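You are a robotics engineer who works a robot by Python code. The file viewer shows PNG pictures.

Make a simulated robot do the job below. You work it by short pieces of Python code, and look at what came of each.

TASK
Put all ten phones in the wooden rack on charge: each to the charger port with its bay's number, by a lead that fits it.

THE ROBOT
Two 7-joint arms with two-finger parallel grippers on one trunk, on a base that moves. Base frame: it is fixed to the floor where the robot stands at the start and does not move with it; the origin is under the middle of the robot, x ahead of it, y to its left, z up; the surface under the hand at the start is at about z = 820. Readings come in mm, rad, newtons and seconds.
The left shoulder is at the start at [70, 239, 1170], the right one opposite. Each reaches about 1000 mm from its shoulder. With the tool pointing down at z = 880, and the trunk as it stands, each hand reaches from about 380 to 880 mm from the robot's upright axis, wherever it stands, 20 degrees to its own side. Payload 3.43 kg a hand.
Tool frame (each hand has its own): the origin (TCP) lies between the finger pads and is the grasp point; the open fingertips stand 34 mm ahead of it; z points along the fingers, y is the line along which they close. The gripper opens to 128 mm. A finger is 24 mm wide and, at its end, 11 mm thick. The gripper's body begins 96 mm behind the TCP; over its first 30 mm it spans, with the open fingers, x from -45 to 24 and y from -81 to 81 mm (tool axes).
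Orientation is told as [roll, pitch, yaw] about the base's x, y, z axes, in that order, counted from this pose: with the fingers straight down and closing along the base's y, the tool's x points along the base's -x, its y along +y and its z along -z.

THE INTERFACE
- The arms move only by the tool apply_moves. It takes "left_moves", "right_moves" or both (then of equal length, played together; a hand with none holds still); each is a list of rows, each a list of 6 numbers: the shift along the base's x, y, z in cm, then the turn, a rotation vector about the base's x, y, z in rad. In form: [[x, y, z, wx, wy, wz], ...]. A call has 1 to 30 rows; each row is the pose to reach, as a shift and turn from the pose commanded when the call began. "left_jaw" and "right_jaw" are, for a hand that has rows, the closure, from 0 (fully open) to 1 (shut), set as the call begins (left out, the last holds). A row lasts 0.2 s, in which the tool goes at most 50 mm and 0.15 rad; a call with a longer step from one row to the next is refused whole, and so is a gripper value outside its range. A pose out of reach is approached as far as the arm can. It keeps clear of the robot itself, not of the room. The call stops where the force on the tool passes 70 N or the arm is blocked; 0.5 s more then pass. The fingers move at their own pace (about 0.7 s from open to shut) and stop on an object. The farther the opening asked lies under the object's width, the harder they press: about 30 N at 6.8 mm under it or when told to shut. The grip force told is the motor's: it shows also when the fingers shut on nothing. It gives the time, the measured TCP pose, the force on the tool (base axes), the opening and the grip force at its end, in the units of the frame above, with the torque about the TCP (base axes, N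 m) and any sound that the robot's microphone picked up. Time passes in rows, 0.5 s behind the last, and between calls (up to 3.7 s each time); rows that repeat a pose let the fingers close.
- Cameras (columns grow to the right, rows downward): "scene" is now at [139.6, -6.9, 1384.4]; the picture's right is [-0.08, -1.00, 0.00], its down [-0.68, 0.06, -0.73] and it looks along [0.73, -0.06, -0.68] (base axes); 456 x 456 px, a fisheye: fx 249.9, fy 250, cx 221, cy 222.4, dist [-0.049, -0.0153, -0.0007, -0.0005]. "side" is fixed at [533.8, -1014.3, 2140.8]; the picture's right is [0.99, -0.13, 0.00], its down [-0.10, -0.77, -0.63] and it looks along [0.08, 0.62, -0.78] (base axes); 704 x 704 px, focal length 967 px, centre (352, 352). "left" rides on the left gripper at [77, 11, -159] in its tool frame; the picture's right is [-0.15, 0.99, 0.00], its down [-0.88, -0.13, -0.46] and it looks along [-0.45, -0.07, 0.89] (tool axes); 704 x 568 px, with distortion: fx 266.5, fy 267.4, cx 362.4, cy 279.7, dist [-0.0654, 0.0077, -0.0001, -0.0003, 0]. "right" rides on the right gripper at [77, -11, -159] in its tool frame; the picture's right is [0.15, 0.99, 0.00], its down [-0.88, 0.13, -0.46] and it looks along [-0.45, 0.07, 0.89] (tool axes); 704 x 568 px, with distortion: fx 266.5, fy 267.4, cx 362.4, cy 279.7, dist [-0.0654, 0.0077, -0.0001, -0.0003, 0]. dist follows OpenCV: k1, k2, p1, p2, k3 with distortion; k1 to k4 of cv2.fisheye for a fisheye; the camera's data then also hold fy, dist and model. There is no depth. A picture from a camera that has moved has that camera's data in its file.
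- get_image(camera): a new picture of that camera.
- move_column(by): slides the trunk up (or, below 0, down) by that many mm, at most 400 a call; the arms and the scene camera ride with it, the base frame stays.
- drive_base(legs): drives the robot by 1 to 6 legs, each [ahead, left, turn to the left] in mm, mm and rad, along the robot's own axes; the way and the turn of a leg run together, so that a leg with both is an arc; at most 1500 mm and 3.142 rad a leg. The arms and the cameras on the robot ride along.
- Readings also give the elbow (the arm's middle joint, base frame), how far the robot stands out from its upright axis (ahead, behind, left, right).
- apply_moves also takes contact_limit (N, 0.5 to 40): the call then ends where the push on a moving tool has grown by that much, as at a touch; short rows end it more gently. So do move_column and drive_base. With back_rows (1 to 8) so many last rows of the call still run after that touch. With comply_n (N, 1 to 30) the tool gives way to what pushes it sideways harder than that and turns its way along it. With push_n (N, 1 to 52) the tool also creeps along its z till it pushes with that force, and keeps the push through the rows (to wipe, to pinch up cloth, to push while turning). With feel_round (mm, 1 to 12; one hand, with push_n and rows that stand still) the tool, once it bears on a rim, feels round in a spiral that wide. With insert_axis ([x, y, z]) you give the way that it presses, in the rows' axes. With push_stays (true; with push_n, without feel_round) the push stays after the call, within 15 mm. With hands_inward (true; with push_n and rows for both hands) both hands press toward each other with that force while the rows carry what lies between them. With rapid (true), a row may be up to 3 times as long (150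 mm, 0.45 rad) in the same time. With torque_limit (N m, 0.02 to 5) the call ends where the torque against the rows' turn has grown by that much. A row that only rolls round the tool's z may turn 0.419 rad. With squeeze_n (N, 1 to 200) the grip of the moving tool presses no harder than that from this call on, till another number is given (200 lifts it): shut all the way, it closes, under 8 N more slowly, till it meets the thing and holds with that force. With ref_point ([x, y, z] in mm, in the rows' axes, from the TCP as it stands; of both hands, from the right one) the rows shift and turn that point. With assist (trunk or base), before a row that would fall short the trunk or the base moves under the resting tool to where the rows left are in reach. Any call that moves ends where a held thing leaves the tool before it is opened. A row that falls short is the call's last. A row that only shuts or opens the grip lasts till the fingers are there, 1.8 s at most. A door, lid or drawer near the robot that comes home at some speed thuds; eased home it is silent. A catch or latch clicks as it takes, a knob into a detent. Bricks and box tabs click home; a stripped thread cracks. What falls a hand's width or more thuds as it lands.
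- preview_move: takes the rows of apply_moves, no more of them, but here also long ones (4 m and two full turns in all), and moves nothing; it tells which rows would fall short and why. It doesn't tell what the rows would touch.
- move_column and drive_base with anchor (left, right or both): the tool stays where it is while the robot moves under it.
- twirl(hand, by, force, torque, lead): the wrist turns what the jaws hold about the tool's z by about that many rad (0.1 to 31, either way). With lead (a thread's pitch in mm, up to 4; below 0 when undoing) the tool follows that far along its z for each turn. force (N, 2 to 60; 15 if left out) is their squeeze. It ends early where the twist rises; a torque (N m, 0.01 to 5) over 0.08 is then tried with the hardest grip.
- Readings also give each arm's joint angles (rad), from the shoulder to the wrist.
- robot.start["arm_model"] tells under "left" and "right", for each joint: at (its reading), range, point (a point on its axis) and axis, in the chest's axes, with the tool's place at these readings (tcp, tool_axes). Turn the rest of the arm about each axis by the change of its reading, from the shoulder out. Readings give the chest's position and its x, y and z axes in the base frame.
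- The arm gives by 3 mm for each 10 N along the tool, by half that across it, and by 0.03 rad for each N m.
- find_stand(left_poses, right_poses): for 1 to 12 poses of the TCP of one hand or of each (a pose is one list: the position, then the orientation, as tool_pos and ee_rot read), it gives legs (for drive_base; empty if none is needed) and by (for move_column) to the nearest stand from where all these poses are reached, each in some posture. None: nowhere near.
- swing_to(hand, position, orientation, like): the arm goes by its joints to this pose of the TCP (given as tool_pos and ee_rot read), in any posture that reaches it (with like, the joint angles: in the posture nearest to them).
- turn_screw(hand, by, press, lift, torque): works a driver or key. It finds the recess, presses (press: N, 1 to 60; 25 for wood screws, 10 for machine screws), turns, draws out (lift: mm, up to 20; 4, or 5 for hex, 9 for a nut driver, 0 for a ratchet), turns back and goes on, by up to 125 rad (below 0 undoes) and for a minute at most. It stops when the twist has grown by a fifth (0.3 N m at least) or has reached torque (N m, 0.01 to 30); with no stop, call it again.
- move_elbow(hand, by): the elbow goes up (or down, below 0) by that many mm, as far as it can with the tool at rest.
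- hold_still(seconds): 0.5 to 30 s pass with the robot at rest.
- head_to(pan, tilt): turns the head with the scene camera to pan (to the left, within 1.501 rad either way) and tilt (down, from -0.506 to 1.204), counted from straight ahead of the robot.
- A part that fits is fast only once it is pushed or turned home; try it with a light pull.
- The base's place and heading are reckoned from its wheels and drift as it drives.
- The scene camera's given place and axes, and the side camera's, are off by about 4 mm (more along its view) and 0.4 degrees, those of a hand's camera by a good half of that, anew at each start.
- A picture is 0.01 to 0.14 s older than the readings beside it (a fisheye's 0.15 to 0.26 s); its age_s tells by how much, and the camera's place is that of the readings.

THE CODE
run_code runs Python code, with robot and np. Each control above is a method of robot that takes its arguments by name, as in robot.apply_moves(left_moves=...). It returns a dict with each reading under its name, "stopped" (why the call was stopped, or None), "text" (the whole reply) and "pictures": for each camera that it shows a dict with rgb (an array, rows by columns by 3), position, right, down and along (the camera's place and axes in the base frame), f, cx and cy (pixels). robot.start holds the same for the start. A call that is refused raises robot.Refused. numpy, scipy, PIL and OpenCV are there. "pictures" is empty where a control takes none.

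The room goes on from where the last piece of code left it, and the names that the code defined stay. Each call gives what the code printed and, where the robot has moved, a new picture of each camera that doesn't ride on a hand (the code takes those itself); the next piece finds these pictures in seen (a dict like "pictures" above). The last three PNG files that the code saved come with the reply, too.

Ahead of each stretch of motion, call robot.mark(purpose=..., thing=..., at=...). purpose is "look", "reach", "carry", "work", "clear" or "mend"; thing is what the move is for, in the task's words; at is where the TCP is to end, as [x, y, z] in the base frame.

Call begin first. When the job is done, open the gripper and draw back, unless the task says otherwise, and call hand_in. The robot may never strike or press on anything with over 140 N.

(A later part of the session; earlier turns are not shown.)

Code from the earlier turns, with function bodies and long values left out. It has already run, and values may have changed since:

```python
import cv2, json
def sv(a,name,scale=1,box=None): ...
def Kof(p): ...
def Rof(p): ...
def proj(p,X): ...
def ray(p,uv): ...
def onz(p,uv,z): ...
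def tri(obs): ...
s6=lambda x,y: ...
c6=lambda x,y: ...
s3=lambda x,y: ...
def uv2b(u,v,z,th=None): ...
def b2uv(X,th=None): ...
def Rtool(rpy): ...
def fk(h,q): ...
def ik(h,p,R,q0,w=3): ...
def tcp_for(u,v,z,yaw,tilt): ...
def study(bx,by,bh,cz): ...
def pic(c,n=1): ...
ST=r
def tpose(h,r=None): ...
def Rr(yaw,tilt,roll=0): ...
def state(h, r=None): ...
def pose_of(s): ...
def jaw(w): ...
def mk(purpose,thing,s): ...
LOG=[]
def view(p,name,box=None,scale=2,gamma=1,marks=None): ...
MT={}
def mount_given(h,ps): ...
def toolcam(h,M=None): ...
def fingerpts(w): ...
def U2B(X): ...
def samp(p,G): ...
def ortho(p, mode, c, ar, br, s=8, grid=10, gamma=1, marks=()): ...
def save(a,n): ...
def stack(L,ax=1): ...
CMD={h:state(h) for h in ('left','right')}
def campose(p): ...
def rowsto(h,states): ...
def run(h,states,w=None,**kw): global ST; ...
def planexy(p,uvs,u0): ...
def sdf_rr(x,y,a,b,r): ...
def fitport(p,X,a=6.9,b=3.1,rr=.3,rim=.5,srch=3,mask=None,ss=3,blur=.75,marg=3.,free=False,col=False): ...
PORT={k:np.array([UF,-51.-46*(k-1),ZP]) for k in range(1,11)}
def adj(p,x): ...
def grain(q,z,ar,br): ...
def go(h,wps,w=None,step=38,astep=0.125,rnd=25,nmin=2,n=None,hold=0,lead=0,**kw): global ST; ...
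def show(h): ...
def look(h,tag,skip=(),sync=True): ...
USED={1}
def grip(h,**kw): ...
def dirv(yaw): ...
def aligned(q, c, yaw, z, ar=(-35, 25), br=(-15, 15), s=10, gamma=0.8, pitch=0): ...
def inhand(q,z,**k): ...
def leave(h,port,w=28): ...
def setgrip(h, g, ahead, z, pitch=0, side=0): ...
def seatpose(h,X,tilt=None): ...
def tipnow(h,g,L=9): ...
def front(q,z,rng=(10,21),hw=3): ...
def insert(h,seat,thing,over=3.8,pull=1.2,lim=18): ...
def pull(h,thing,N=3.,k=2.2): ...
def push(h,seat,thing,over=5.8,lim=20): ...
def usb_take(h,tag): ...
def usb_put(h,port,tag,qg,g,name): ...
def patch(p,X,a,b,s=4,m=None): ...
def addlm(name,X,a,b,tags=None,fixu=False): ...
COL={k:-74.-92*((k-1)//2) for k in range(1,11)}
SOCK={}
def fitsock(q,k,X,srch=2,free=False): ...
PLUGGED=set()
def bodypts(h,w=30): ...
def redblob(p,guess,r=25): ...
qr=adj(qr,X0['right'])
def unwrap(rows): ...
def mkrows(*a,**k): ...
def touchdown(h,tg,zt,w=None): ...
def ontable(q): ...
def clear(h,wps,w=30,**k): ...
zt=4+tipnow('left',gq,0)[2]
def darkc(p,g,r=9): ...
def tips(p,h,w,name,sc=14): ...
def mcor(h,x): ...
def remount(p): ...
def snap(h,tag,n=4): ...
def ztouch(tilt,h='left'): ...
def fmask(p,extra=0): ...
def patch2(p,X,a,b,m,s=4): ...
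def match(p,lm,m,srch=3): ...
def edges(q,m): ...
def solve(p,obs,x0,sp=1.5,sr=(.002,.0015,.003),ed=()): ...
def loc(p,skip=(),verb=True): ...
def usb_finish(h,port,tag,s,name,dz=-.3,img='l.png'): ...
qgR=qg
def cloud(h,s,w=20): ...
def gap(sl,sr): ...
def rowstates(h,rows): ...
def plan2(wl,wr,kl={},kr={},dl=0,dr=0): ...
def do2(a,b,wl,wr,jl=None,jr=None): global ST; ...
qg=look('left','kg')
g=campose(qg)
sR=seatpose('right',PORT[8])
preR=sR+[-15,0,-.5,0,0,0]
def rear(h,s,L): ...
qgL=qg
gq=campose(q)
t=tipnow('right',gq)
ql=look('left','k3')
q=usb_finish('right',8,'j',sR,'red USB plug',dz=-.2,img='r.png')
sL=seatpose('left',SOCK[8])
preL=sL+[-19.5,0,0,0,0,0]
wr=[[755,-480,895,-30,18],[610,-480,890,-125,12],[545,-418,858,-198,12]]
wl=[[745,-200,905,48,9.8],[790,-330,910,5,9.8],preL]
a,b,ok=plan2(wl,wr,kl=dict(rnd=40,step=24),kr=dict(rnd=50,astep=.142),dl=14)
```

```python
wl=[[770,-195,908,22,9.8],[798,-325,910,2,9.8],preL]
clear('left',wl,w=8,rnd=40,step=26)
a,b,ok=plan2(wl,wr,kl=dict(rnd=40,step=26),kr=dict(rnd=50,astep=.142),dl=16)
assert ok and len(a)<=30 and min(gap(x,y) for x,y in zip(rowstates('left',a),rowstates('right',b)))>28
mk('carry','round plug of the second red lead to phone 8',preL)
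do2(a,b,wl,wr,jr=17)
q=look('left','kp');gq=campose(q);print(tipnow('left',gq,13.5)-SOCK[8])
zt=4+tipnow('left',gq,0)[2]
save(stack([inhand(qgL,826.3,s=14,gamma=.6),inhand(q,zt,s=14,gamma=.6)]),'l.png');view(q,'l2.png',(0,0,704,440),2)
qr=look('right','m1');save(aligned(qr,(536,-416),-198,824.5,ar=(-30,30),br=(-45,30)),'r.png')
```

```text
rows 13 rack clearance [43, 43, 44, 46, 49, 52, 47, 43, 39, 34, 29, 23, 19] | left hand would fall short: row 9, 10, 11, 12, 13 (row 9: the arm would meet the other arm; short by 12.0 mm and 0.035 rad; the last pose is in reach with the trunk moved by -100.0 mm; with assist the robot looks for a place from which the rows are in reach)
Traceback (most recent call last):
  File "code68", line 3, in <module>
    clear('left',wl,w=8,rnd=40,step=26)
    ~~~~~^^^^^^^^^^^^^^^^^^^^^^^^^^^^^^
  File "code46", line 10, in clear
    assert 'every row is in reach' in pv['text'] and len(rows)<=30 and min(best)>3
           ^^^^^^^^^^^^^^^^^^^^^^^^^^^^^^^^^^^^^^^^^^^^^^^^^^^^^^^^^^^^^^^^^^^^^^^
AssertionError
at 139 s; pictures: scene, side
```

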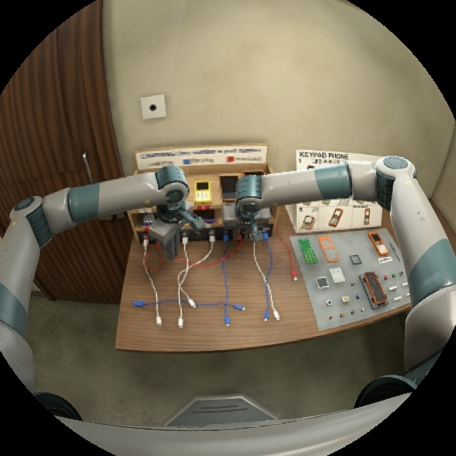

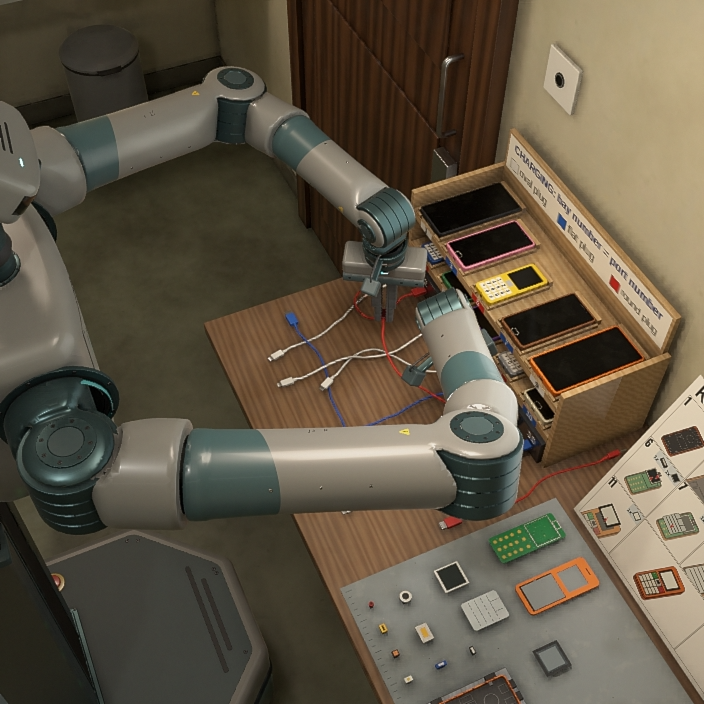

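```python
a,b,ok=plan2(wl,wr,kl=dict(rnd=40,step=26),kr=dict(rnd=50,astep=.142),dl=16)
assert ok and len(a)<=30 and min(gap(x,y) for x,y in zip(rowstates('left',a),rowstates('right',b)))>28
mk('carry','round plug of the second red lead to phone 8',preL)
do2(a,b,wl,wr,jr=17)
q=look('left','kp');gq=campose(q);print(tipnow('left',gq,13.5)-SOCK[8])
zt=4+tipnow('left',gq,0)[2]
save(stack([inhand(qgL,826.3,s=14,gamma=.6),inhand(q,zt,s=14,gamma=.6)]),'l.png');view(q,'l2.png',(0,0,704,440),2)
qr=look('right','m1');save(aligned(qr,(536,-416),-198,824.5,ar=(-30,30),br=(-45,30)),'r.png')
```

```text
29 gap [55, 67, 80, 86, 88, 89, 81, 70, 60, 54, 51, 52, 52, 52, 54, 59, 68, 80, 91, 90, 89, 86, 77, 69, 63, 56, 50, 47, 48]
every row is in reach
left t 145.8 cmd [ 810.3  -349.65  900.71    0.      9.81    0.  ] rd [ 810.72 -348.88  901.9    -0.38    9.8    -0.11] F [-0.44 -0.08 -1.3 ] w 8.0 g 29.5 stop: None
right t 145.8 cmd [ 545. -418.  858. -198.   12.    0.] rd [ 543.41 -417.86  857.75 -198.43   12.09    0.06] F [ 0.01 -0.32  0.  ] w 16.9 g 0.1 stop: None
kp p5 d1 d3 d4 d5 d6 d9 d10 L2 L4 L6 L10 edges 16 dx [ 1.57 -2.27 -0.67] drot [0.08 0.07 0.76] rms 0.17 hand [ 810.08 -348.58  900.63    0.37    9.86    0.06]
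[-6.22  1.25 -0.06]
m1 too few landmarks; hand [ 542.04 -423.51  858.12 -198.25   12.12    0.3 ]
at 146 s; pictures: scene, side, l.png, l2.png, r.png
```

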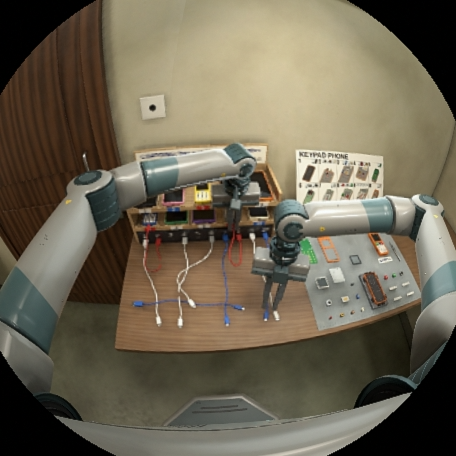

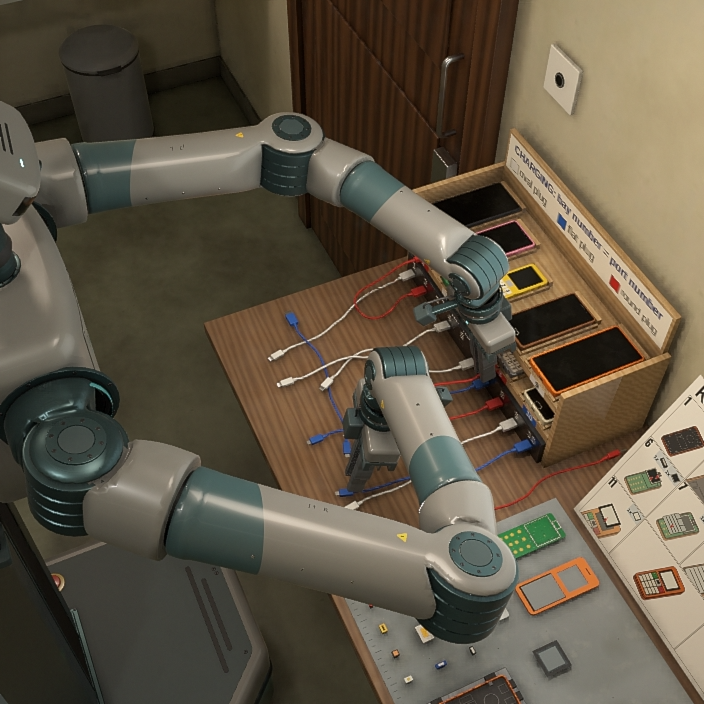

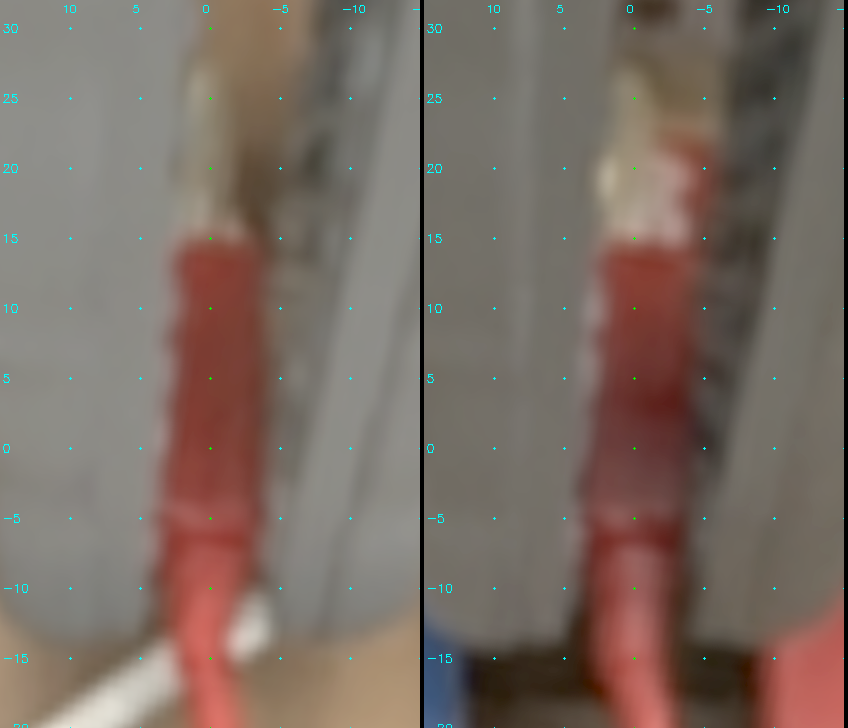

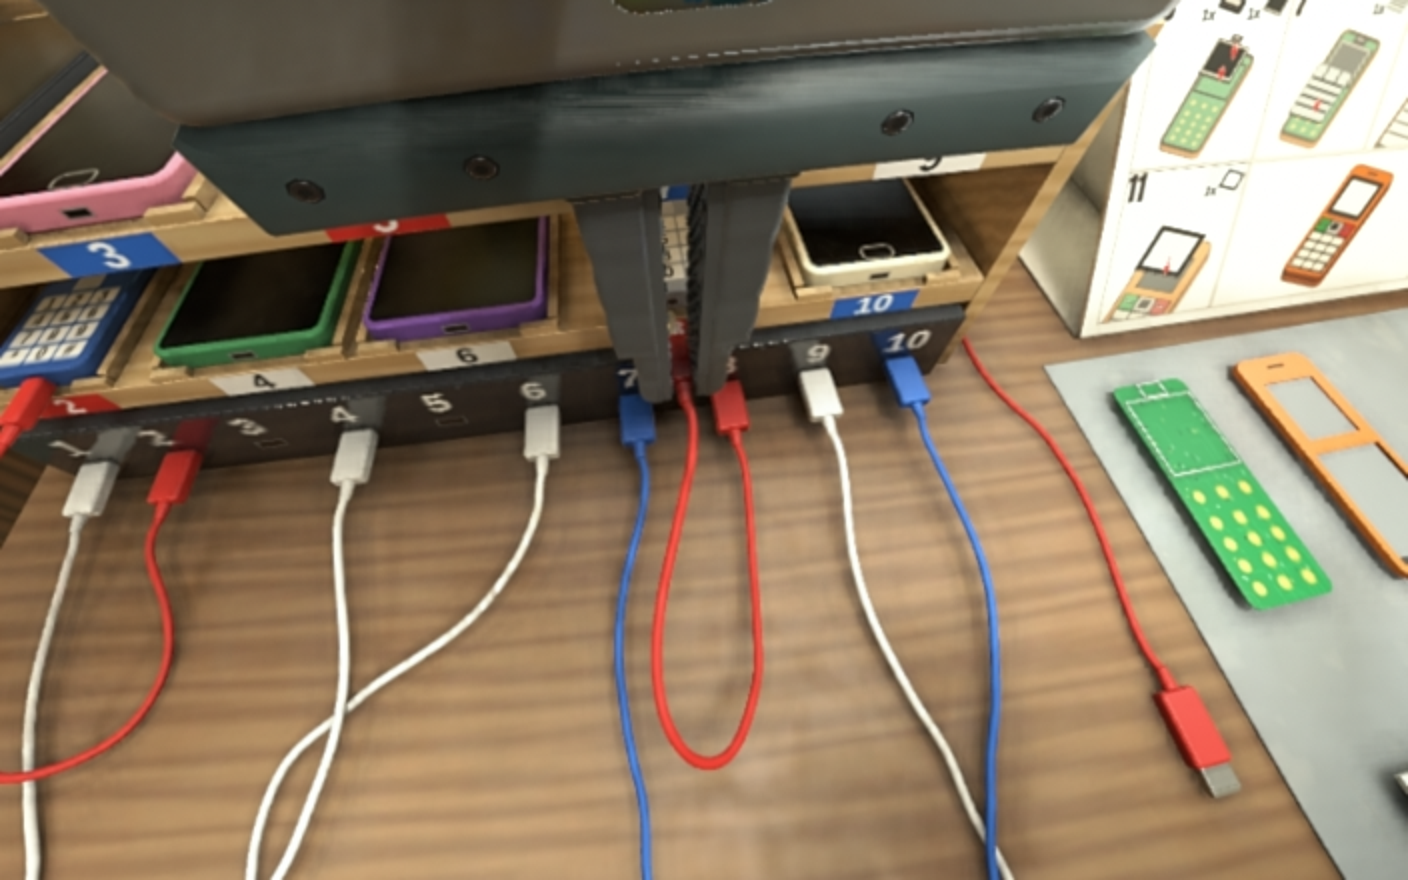

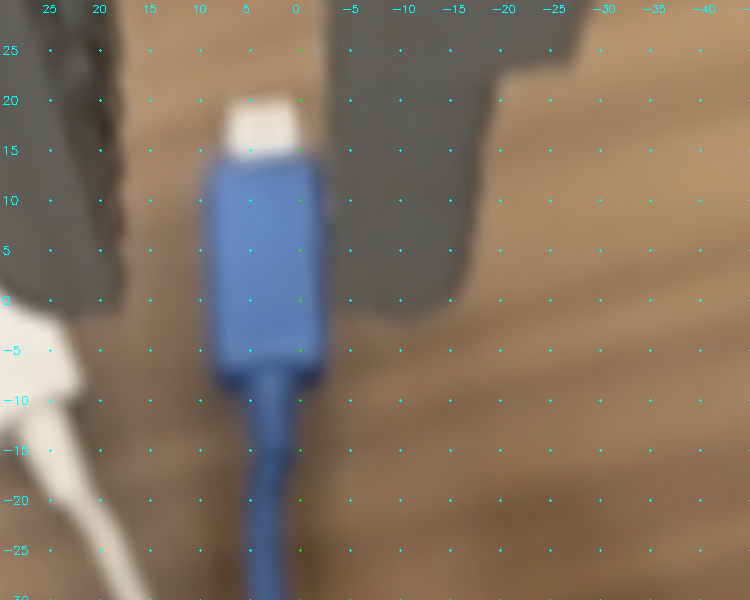

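```python
qrm=qr
ok=push('left',sL+[0,-.2,0,0,0,0],'press the round plug into phone 8',over=4.8,lim=12)
q=look('left','ki',sync=False);gq=campose(q);print(tipnow('left',gq,0))
save(inhand(q,4+tipnow('left',gq,0)[2],s=14,gamma=.6),'l.png')
if ok:
    f=pull('left','the plug in phone 8',N=2.8)
    q=look('left','kj',sync=False);gq=campose(q);print(tipnow('left',gq,0));save(inhand(q,4+tipnow('left',gq,0)[2],s=14,gamma=.6),'l2.png')
```

```text
left t 148.8 cmd [ 834.6  -349.85  900.71    0.      9.81    0.  ] rd [ 830.29 -349.19  900.93   -0.48    9.17    0.  ] F [-4.48  1.77 -0.8 ] w 8.0 g 30.1 stop: stopped in row 11 (left hand): the force on the tool changed by as much as was asked; the commanded pose now lies on the row's line, as far along as the tool got
    ['heard: snap']
ki p5 d1 d3 d4 d5 d6 d7 d8 d10 L4 L6 L10 edges 17 dx [ 1.52 -0.66  0.45] drot [0.09 0.07 0.54] rms 0.19 hand [ 830.24 -350.44  900.34   -0.12    9.11    0.19]
[ 845.24 -350.26  899.48]
left t 149.5 cmd [ 826.98 -349.19  900.93   -0.48    9.17    0.  ] rd [ 830.31 -349.2   900.69   -0.48    9.74   -0.  ] F [1.84 1.95 0.2 ] w 8.0 g 30.2 stop: None
kj p5 d1 d3 d4 d5 d6 d7 d8 d9 d10 L4 L6 L10 edges 17 dx [ 1.36 -1.66 -0.31] drot [0.06 0.14 0.39] rms 0.19 hand [ 830.13 -350.48  900.1    -0.09    9.71    0.2 ]
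[ 845.13 -350.29  899.4 ]
at 150 s; pictures: scene, side, l.png, l2.png
```

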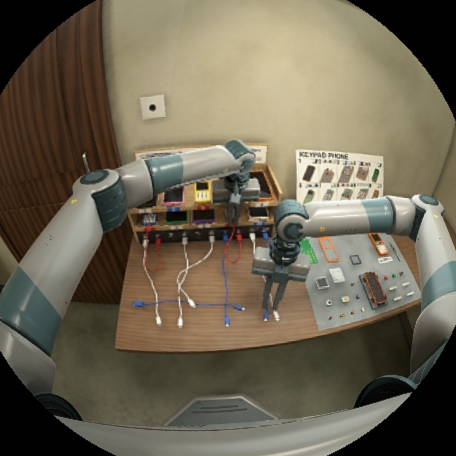

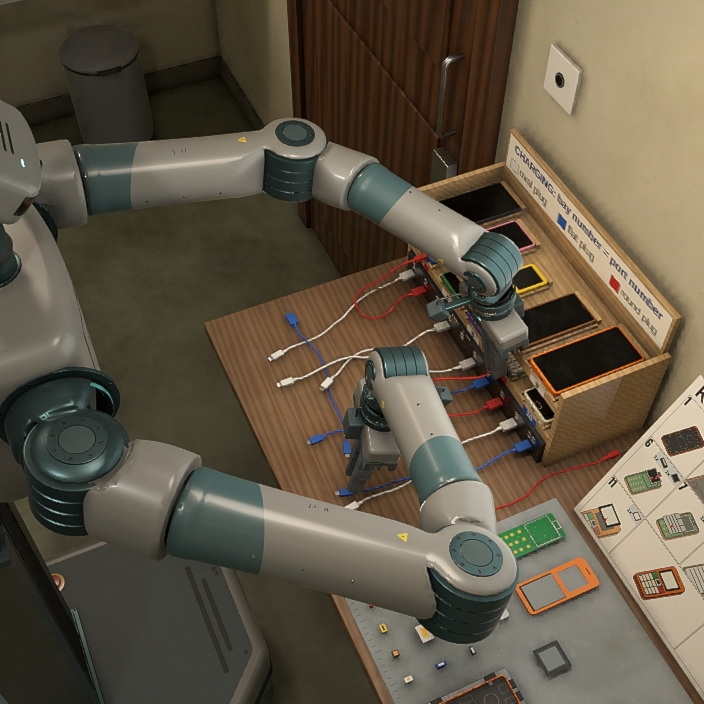

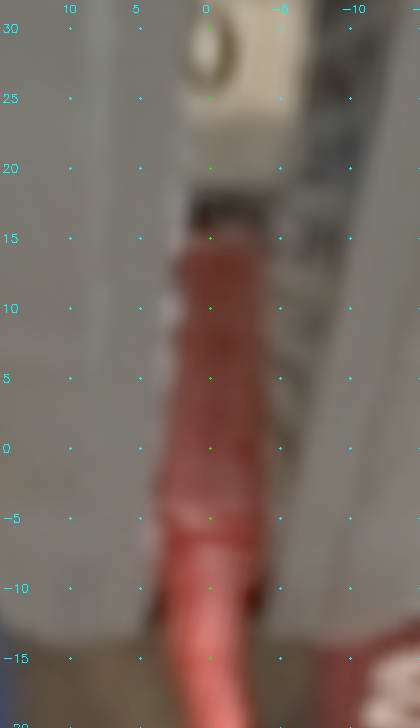

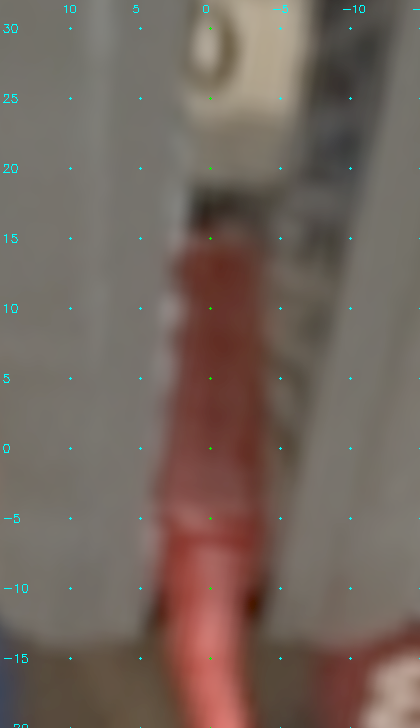

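```python
PLUGGED.add(8)
LL={p['tag']:p['L'] for p in LOG if 'L' in p}
save(stack([ortho(LL[t],'top',824.5,(500,625),(-245,-95),5,10,1.3) for t in ('k3','k2')]),'l.png')
print(b2uv(LL['k3']['position']),b2uv(LL['k2']['position']))
```

```text
[ 658.33 -241.61 1063.34] [ 631.69 -180.75 1002.76]
at 150 s; pictures: l.png
```

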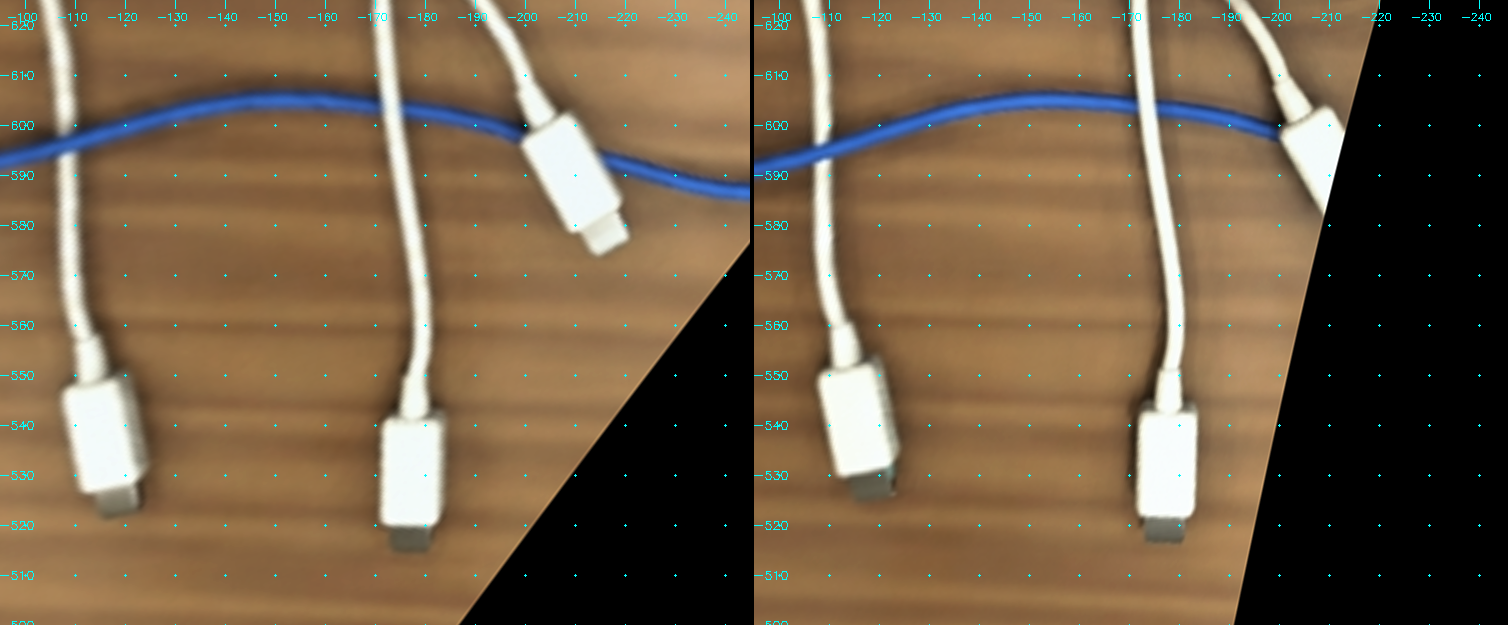

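```python
CMD['left']=campose(q)+[-.8,0,0,0,0,0]
mk('clear','let go of the plug in phone 8',[818,-350,928,0,10])
go('left',[[818,-350,928,0,10]],w=20,lead=1,step=20)
wp=[[770,-215,935,28,11],[640,-165,905,125,12],[540,-178,852,178,12]]
rows=mkrows('left',wp,astep=.142,rnd=50);print([int(gap(x,CMD['right'])) for x in rowstates('left',rows)])
clear('left',wp,astep=.142,rnd=50)
mk('reach','oval plug of the second white lead',[534.5,-177.8,821.3,178,12])
go('left',wp,w=22,astep=.142,rnd=50)
ql=look('left','n1');save(aligned(ql,(534.5,-177.8),178,824.5,ar=(-30,30),br=(-20,20)),'l.png')
# right hand: the flat plug
CMD['right']=campose(qrm);d=dirv(-198);nrm=dirv(-108)
c=np.array([536,-416.])+(14.3-13.8)*d+(3.6-1.0)*nrm
mk('reach','flat plug of the second blue lead',[*c,823,-197,12])
touchdown('right',[*c,0,-197,12],ztouch(12,'right'))
qr=look('right','m2',sync=False)
def ontable(q):
    g=campose(q);return adj(q,[0,0,ztouch(g[4],q['hand'])-g[2],0,0,0])
save(aligned(ontable(qr),campose(qr)[:2],campose(qr)[3],824.5,ar=(-25,30),br=(-25,35),s=12),'r.png')
```

```text
left t 151.8 cmd [ 818. -350.  928.    0.   10.    0.] rd [ 817.29 -349.3   929.54   -0.61   10.26   -0.39] F [ 0.41 -0.02 -0.3 ] w 19.9 g 0.1 stop: None
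[59, 68, 86, 91, 88, 84, 80, 77, 73, 69, 68, 68, 71, 75, 81, 86, 82, 80, 78, 77, 78, 77, 76, 76]
rows 24 rack clearance [17, 26, 36, 46, 55, 63, 71, 75, 76, 80, 84, 85, 88, 92, 99, 104, 111, 120, 132, 135, 141, 151, 160, 165] | every row is in reach
left t 157.4 cmd [ 540. -178.  852.  178.   12.    0.] rd [ 537.11 -174.47  853.88  177.56   12.26   -0.73] F [ 0.32 -1.03  0.1 ] w 21.7 g 0.1 stop: None
n1 too few landmarks; hand [ 538.37 -179.56  852.24  177.91   12.37   -0.8 ]
right t 159.6 cmd [ 534.72 -418.32  818.49 -197.     12.      0.  ] rd [ 536.38 -412.53  830.48 -197.52   11.52    0.06] F [-0.57 -0.14  0.8 ] w 16.8 g 0.1 stop: stopped in row 9 (right hand): the force on the tool changed by as much as was asked; the commanded pose now lies on the row's line, as far along as the tool got
m2 too few landmarks; hand [ 535.31 -419.02  829.   -197.27   11.77    0.26]
at 160 s; pictures: scene, side, l.png, r.png
```

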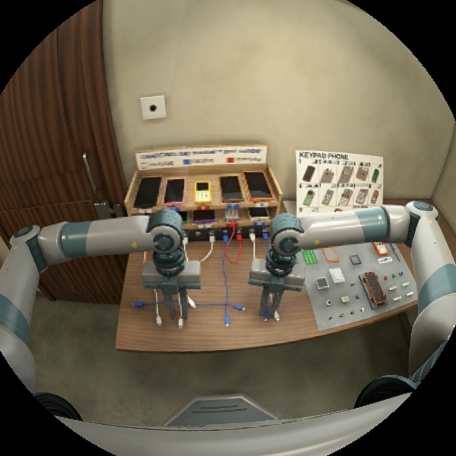

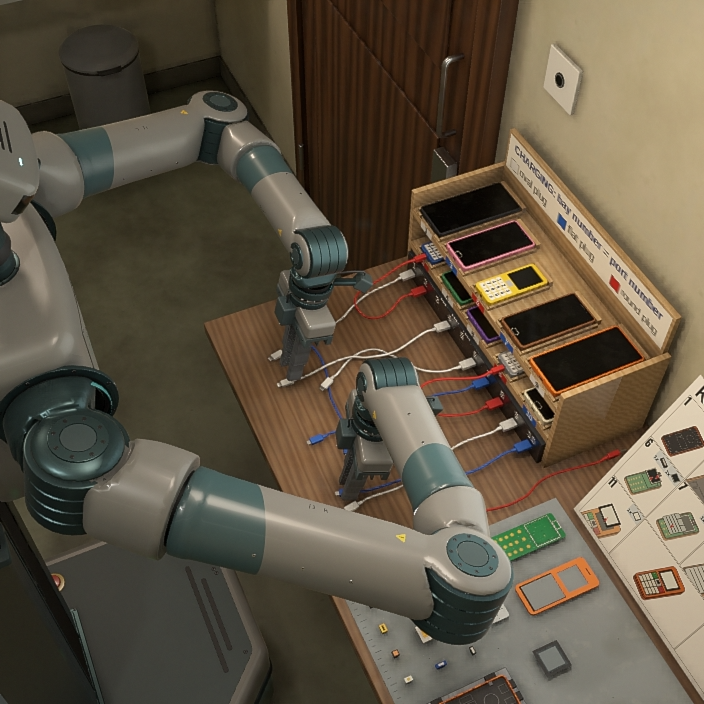

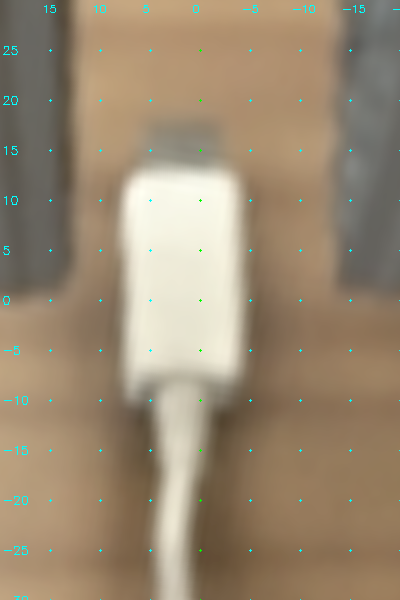

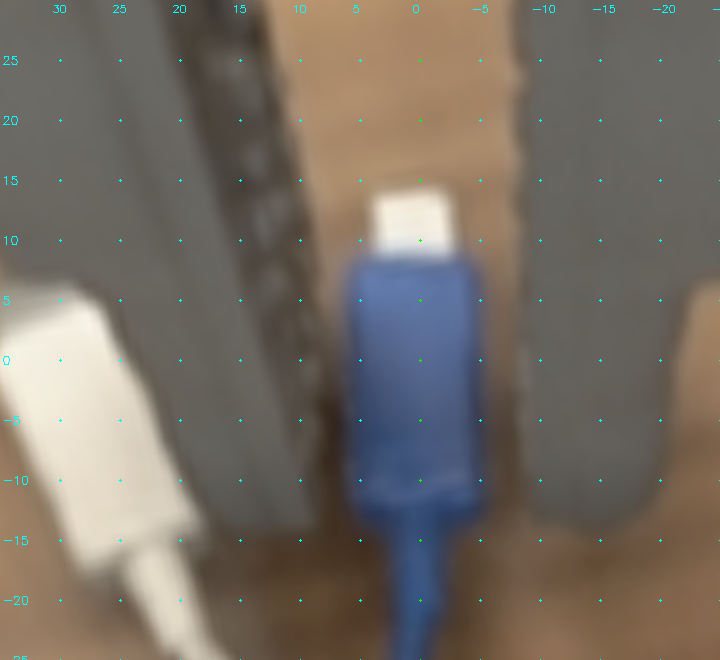

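```python
g=campose(qr);q2=adj(qr,[0,0,829.3-g[2],0,0,0]);g=campose(q2)
im=aligned(q2,g[:2],g[3],824.8,ar=(-25,30),br=(-25,35),s=14)
for s_ in(1,-1): cv2.rectangle(im,(int((35-s_*8.4)*14),int((30-11.7)*14)),(int((35-s_*19.4)*14),int((30+11.7)*14)),(255,0,0),1)
save(im,'r.png')
```

```text
at 160 s; pictures: r.png
```

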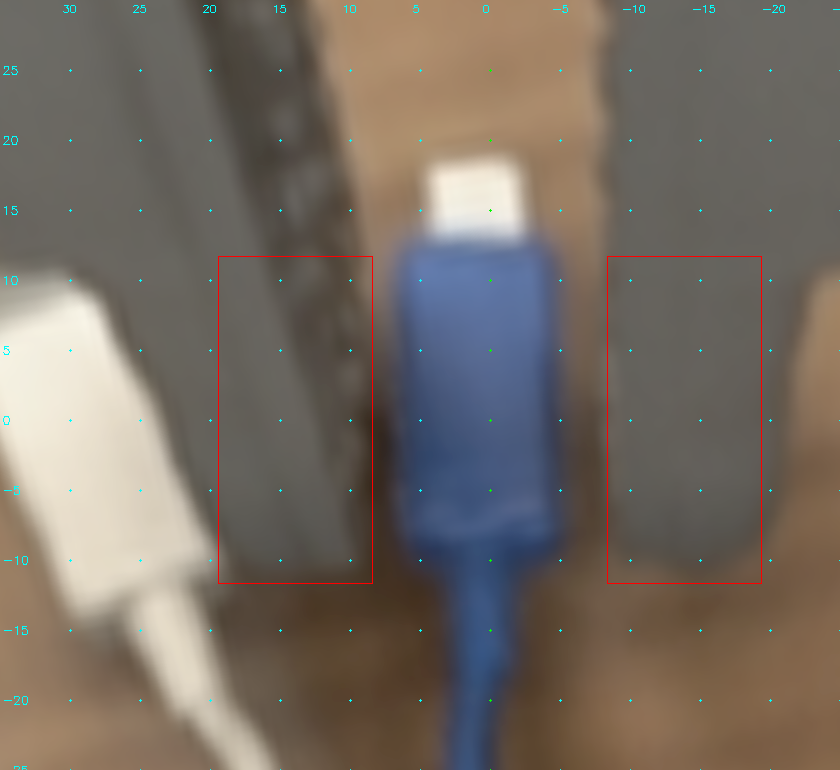

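```python
CMD['right']=g.copy();d=np.r_[dirv(g[3]),0,0,0,0];nr=np.r_[dirv(g[3]+90),0,0,0,0];ez=np.array([0,0,1.,0,0,0]);zt=ztouch(12,'right');b0=g.copy();b0[2]=0;b0[4]=12;b0[5]=0
sts=[b0+d*a_+nr*n_+ez*z_ for a_,n_,z_ in [(2,0,831),(7,0,831),(11.5,0,829),(12,0,zt+2.5),(8,0,zt+1.8),(3.5,-.3,zt+1.8),(-.6,-.3,zt+1.8),(-.6,-.3,zt+.8),(-.6,-.3,zt-.3),(-.6,-.3,zt-1.4),(-.6,-.3,zt-2.5),(-.6,-.3,zt-3.5)]]
mk('mend','get the fingers past the neighbouring plug',sts[7])
run('right',sts,contact_limit=2.5)
qr=look('right','m3',sync=False);q2=ontable(qr);g=campose(q2)
save(aligned(q2,g[:2],g[3],824.8,ar=(-25,30),br=(-25,35),s=14),'r.png')
```

```text
right t 162.4 cmd [ 535.97 -418.92  819.49 -197.27   12.      0.  ] rd [ 536.96 -413.51  822.84 -197.52   11.98   -0.5 ] F [-0.17  0.47  0.  ] w 16.9 g 0.1 stop: stopped in row 11 (right hand): the force on the tool changed by as much as was asked; the commanded pose now lies on the row's line, as far along as the tool got
m3 too few landmarks; hand [ 534.72 -419.32  823.44 -197.28   11.8    -0.26]
at 162 s; pictures: scene, side, r.png
```

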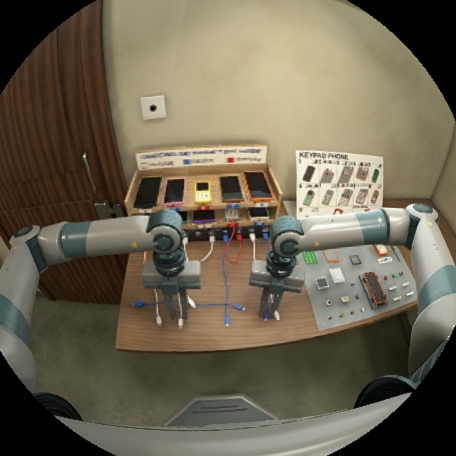

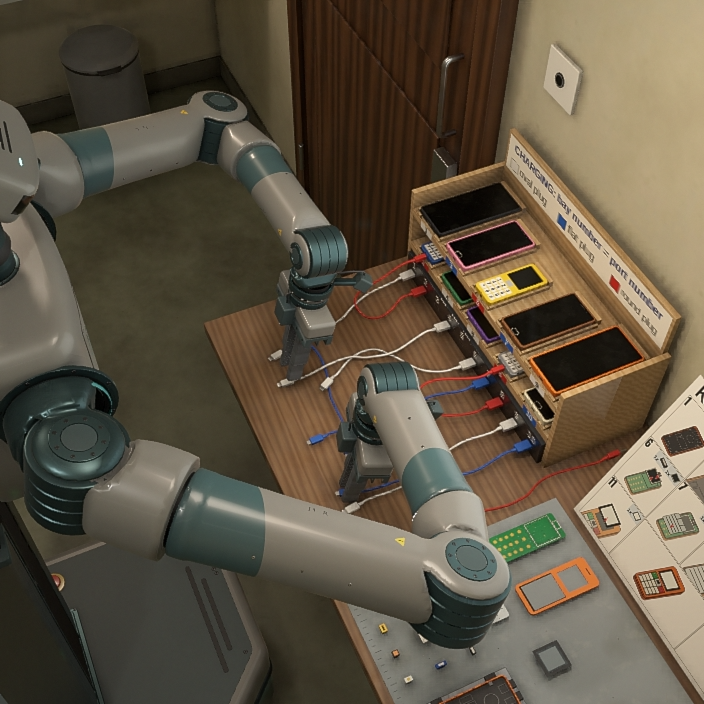

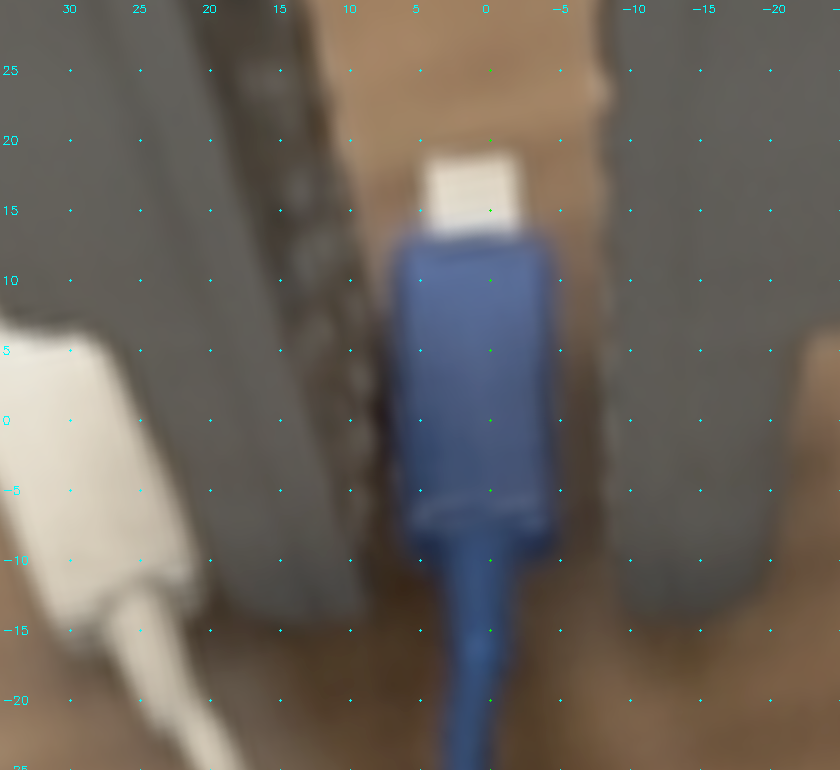

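```python
CMD['right']=g.copy()
grip('right');qg=ontable(look('right','mg',sync=False));g=campose(qg);ah=front(qg,824.5,rng=(11,16),hw=2.5);print(g,ah)
assert 9.5<ST['right_grip_width']<12.5
setgrip('right',g,ah,821.4);s=seatpose('right',SOCK[10]);pre=s+[-14,0,0,0,0,0];print(s)
CMD['right']=g.copy()
wp=[[560,-424,860,-188,12],[655,-485,905,-120,12],[745,-480,915,-45,12],[798,-445,905,-5,12],pre]
rows=mkrows('right',wp,astep=.14,rnd=40);print([int(gap(CMD['left'],x)) for x in rowstates('right',rows)])
clear('right',wp,w=11,astep=.14,rnd=40)
mk('carry','flat plug of the second blue lead to phone 10',pre)
go('right',wp,astep=.14,rnd=40)
q=look('right','mp');gq=campose(q);print(tipnow('right',gq,7)-SOCK[10])
zt=3.1+tipnow('right',gq,0)[2]
save(stack([inhand(qg,824.5,s=14),inhand(q,zt,s=14)]),'r.png');view(q,'r2.png',(0,0,704,440),2)
```

```text
right t 163.0 cmd [ 534.72 -419.32  822.95 -197.28   11.8    -0.26] rd [ 536.81 -413.88  822.95 -197.52   12.03   -0.5 ] F [-0.21 -0.35 -0.1 ] w 11.3 g 30.1 stop: None
mg too few landmarks; hand [ 534.7  -419.64  823.69 -197.28   11.88   -0.28]
[ 534.7  -419.64  822.97 -197.28   11.88   -0.28] 14.099999999999989
[ 830.89 -441.71  901.46    0.     11.88    0.  ]
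[80, 86, 90, 93, 95, 99, 104, 111, 119, 127, 121, 115, 111, 110, 112, 115, 117, 121, 127, 132, 139, 146, 152, 156, 162, 163, 167]
rows 27 rack clearance [154, 142, 134, 125, 120, 117, 114, 102, 95, 92, 91, 86, 82, 79, 69, 62, 59, 61, 63, 61, 59, 57, 51, 42, 33, 23, 12] | every row is in reach
right t 168.9 cmd [ 816.89 -441.71  901.46    0.     11.88    0.  ] rd [ 819.46 -433.74  902.66   -0.07   12.15   -0.22] F [ 0.29 -0.09 -0.1 ] w 11.3 g 29.8 stop: None
mp d3 d8 d10 L6 edges 17 dx [ 1.86 -2.22  0.27] drot [-0.11  0.04  0.11] rms 0.18 hand [ 819.09 -434.65  901.88    0.04   11.96   -0.07]
[-4.8   7.07  0.44]
at 169 s; pictures: scene, side, r.png, r2.png
```

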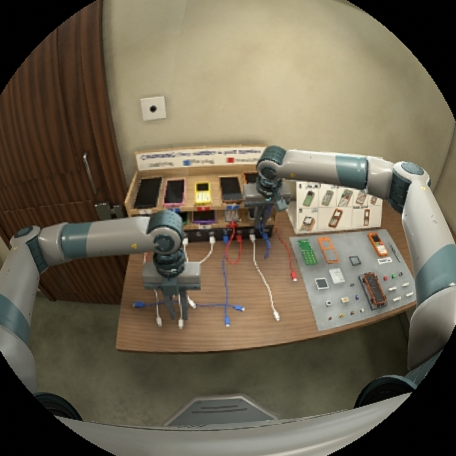

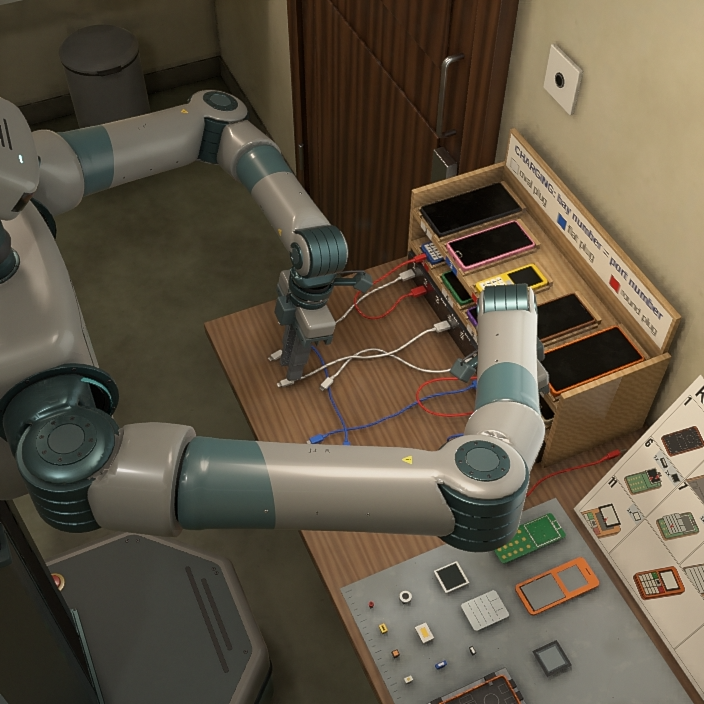

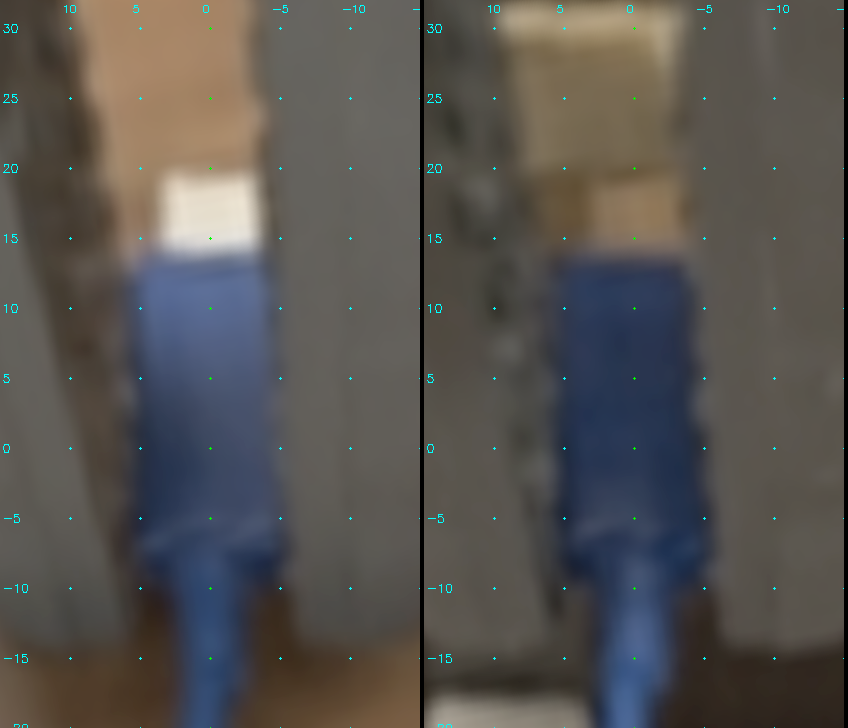

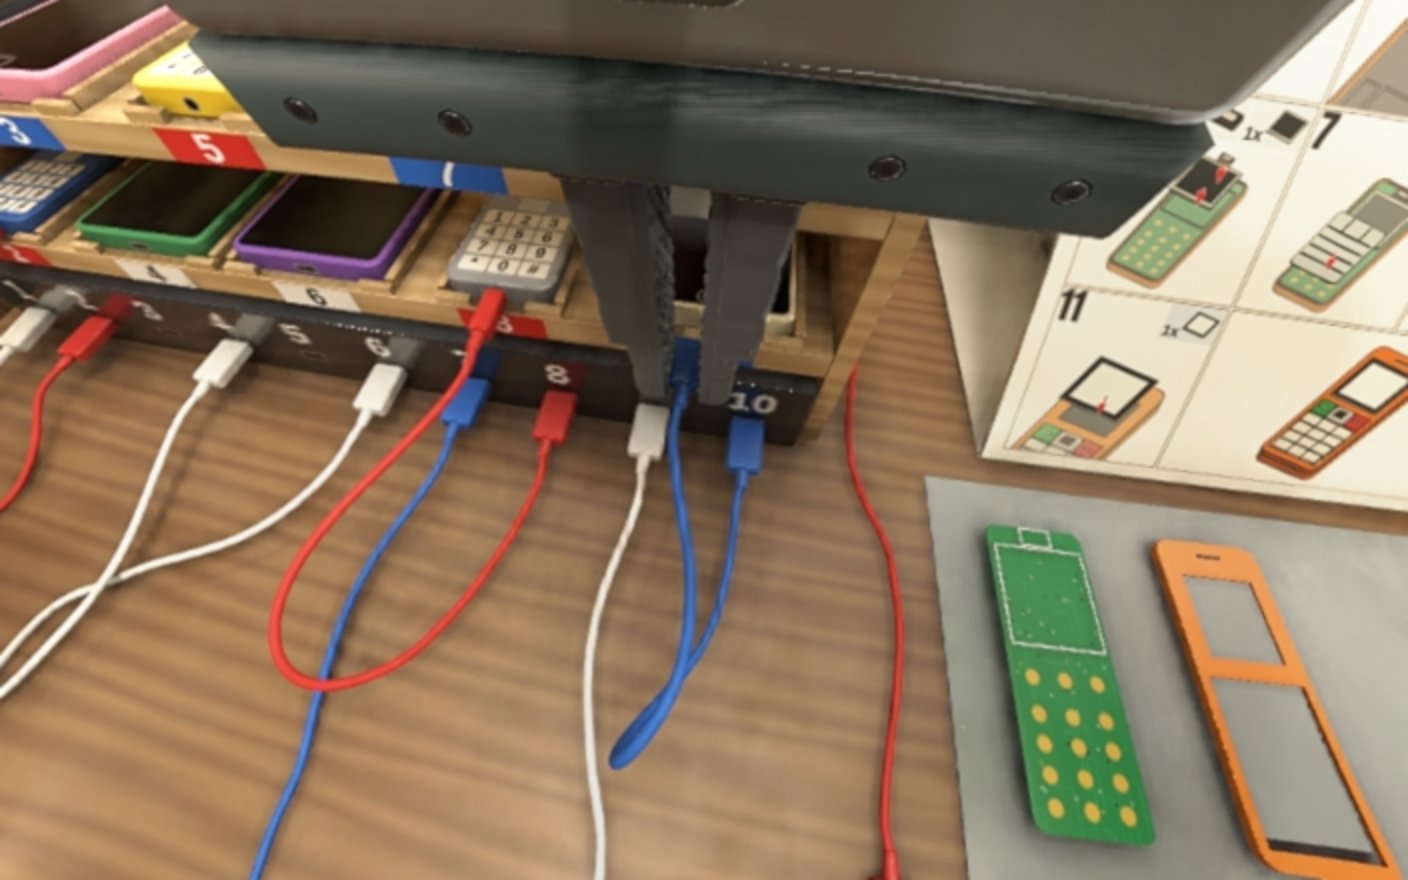

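```python
LL={p['tag']:p['L'] for p in LOG if 'L' in p and 'obs' in p['L'] and len(p['L']['obs'])>=5 and p['tag'] not in('r0','g1')}
for q_ in LL.values(): q_['m']=fmask(q_,1)
for k in (1,3,5,7,9): addlm('L%d'%k,[841.,COL[k],964],8,6.5)
for k in (1,3,5,7,9):
    X=np.array([845.,COL[k],979.9]);ob=[]
    for t,q_ in LL.items():
        f_=fitsock(q_,k,X)
        if f_ and f_['e']<.3 and f_['fr']>.9: ob.append((q_,f_['uv'],t,round(f_['v'],1),round(f_['z'],1)))
    print(k,[o[2:] for o in ob])
    if len(ob)>1: Y,res=tri([o[:2] for o in ob]);print('   ',b2uv(Y),np.std(res).round(2))
    SOCK[k]=X
# reading -> rack offsets and camera offsets in the tool frame
for h in('left','right'):
    E=[];D=[]
    for p in LOG:
        if p['hand']!=h or p['tag'] in('r0','r1','r2','r3','r4','g1'): continue
        pt,R=p['tp'];E.append(R.T@(p['position']-pt)-MT[h][0])
        if p['tag'] in LL: D.append((campose(p['L'])-p['st'])[:3])
    print(h,'cam-reading (tool)',np.mean(E,0),np.std(E,0),'visual-reading',np.mean(D,0),np.std(D,0))
    globals()['E_'+h]=np.mean(E,0);globals()['D_'+h]=np.mean(D,0)
q=look('right','mp2')
```

```text
L1 [841. -74. 964.] k1 1 rms 0.01
L3 [ 841.16 -166.    964.  ] fj 8 rms 0.25
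L5 [ 841.2 -258.   964. ] k3 11 rms 0.19
L7 [ 840.58 -350.    964.  ] a2 4 rms 0.22
L9 [ 841.2 -442.   964. ] kj 5 rms 0.19
1 []
3 [('g0', np.float64(-165.8), np.float64(979.9)), ('g1b', np.float64(-165.3), np.float64(979.9)), ('ji', np.float64(-166.0), np.float64(979.9)), ('kp', np.float64(-166.2), np.float64(980.2))]
    [ 845.06 -165.78  979.94] 0.27
5 [('a6', np.float64(-257.1), np.float64(979.8)), ('a7', np.float64(-257.8), np.float64(979.8)), ('fp', np.float64(-257.6), np.float64(980.0)), ('fi', np.float64(-257.2), np.float64(980.4)), ('fj', np.float64(-257.4), np.float64(980.3)), ('g0', np.float64(-257.6), np.float64(980.1)), ('ii', np.float64(-258.3), np.float64(979.9)), ('k3', np.float64(-257.7), np.float64(980.1))]
    [ 845.33 -257.88  979.9 ] 0.22
7 [('a2', np.float64(-349.7), np.float64(979.9)), ('g0', np.float64(-349.9), np.float64(979.9))]
    [ 844.98 -349.78  979.94] 0.05
9 [('a1', np.float64(-440.7), np.float64(980.2)), ('b1', np.float64(-441.8), np.float64(979.8)), ('b2', np.float64(-441.0), np.float64(979.9)), ('b3', np.float64(-441.7), np.float64(979.8)), ('g0', np.float64(-441.2), np.float64(980.1))]
    [ 845.34 -441.79  979.85] 0.27
left cam-reading (tool) [ 1.55 -0.26 -0.25] [1.03 1.02 0.89] visual-reading [-1.68 -1.87 -1.03] [1.05 1.08 0.67]
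right cam-reading (tool) [ 0.55  1.12 -0.92] [1.68 1.19 1.25] visual-reading [-0.65 -1.5   0.83] [1.04 0.92 0.94]
mp2 d3 d8 d10 L6 L3 L5 L7 edges 17 dx [ 2.13 -2.18  0.56] drot [-0.11  0.12  0.11] rms 0.29 hand [ 819.12 -434.64  902.01    0.03   11.88   -0.07]
at 169 s; pictures: none, as the robot has not moved
```

```python
EE={'left':E_left,'right':E_right};DD={'left':D_left,'right':D_right}
def look(h,tag,skip=(),sync=True):
    p=snap(h,tag);q=loc(p,skip=set(skip)|USED)
    if 'obs' not in q:
        pt,R=p['tp'];a_=campose(p)[:3]-b2uv(R@EE[h]);want=.5*(a_+p['st'][:3])+DD[h]
        q=adj(q,np.r_[want-campose(q)[:3],0,0,0]);print('   from readings',campose(q))
    p['L']=q
    if sync and 'obs' in q: CMD[h]=campose(q)
    return q
pre=s+[-10.5,0,0,0,0,0];run('right',[CMD['right']*.5+pre*.5,pre])
q=look('right','mq');gq=campose(q);print(tipnow('right',gq,7)-SOCK[10]);print(fitsock(q,10,SOCK[10]))
zt=3.1+tipnow('right',gq,0)[2]
save(stack([inhand(q,zt,s=14,gamma=.6),ortho(q,'front',845,(885,917),(-457,-427),14,5,.6,marks=[(899.9,SOCK[10][1])])]),'r.png')
```

```text
right t 169.6 cmd [ 820.39 -441.71  901.46    0.     11.88    0.  ] rd [ 820.7  -440.42  902.57   -0.16   12.2    -0.11] F [ 0.28 -0.81  0.3 ] w 11.3 g 30.1 stop: None
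mq d8 d10 L6 L5 L7 L9 edges 15 dx [ 1.26 -0.86  0.76] drot [-0.12  0.21  0.02] rms 0.34 hand [ 820.94 -441.84  902.32   -0.18   12.05   -0.26]
[-2.95 -0.21  0.92]
None
at 170 s; pictures: scene, side, r.png
```

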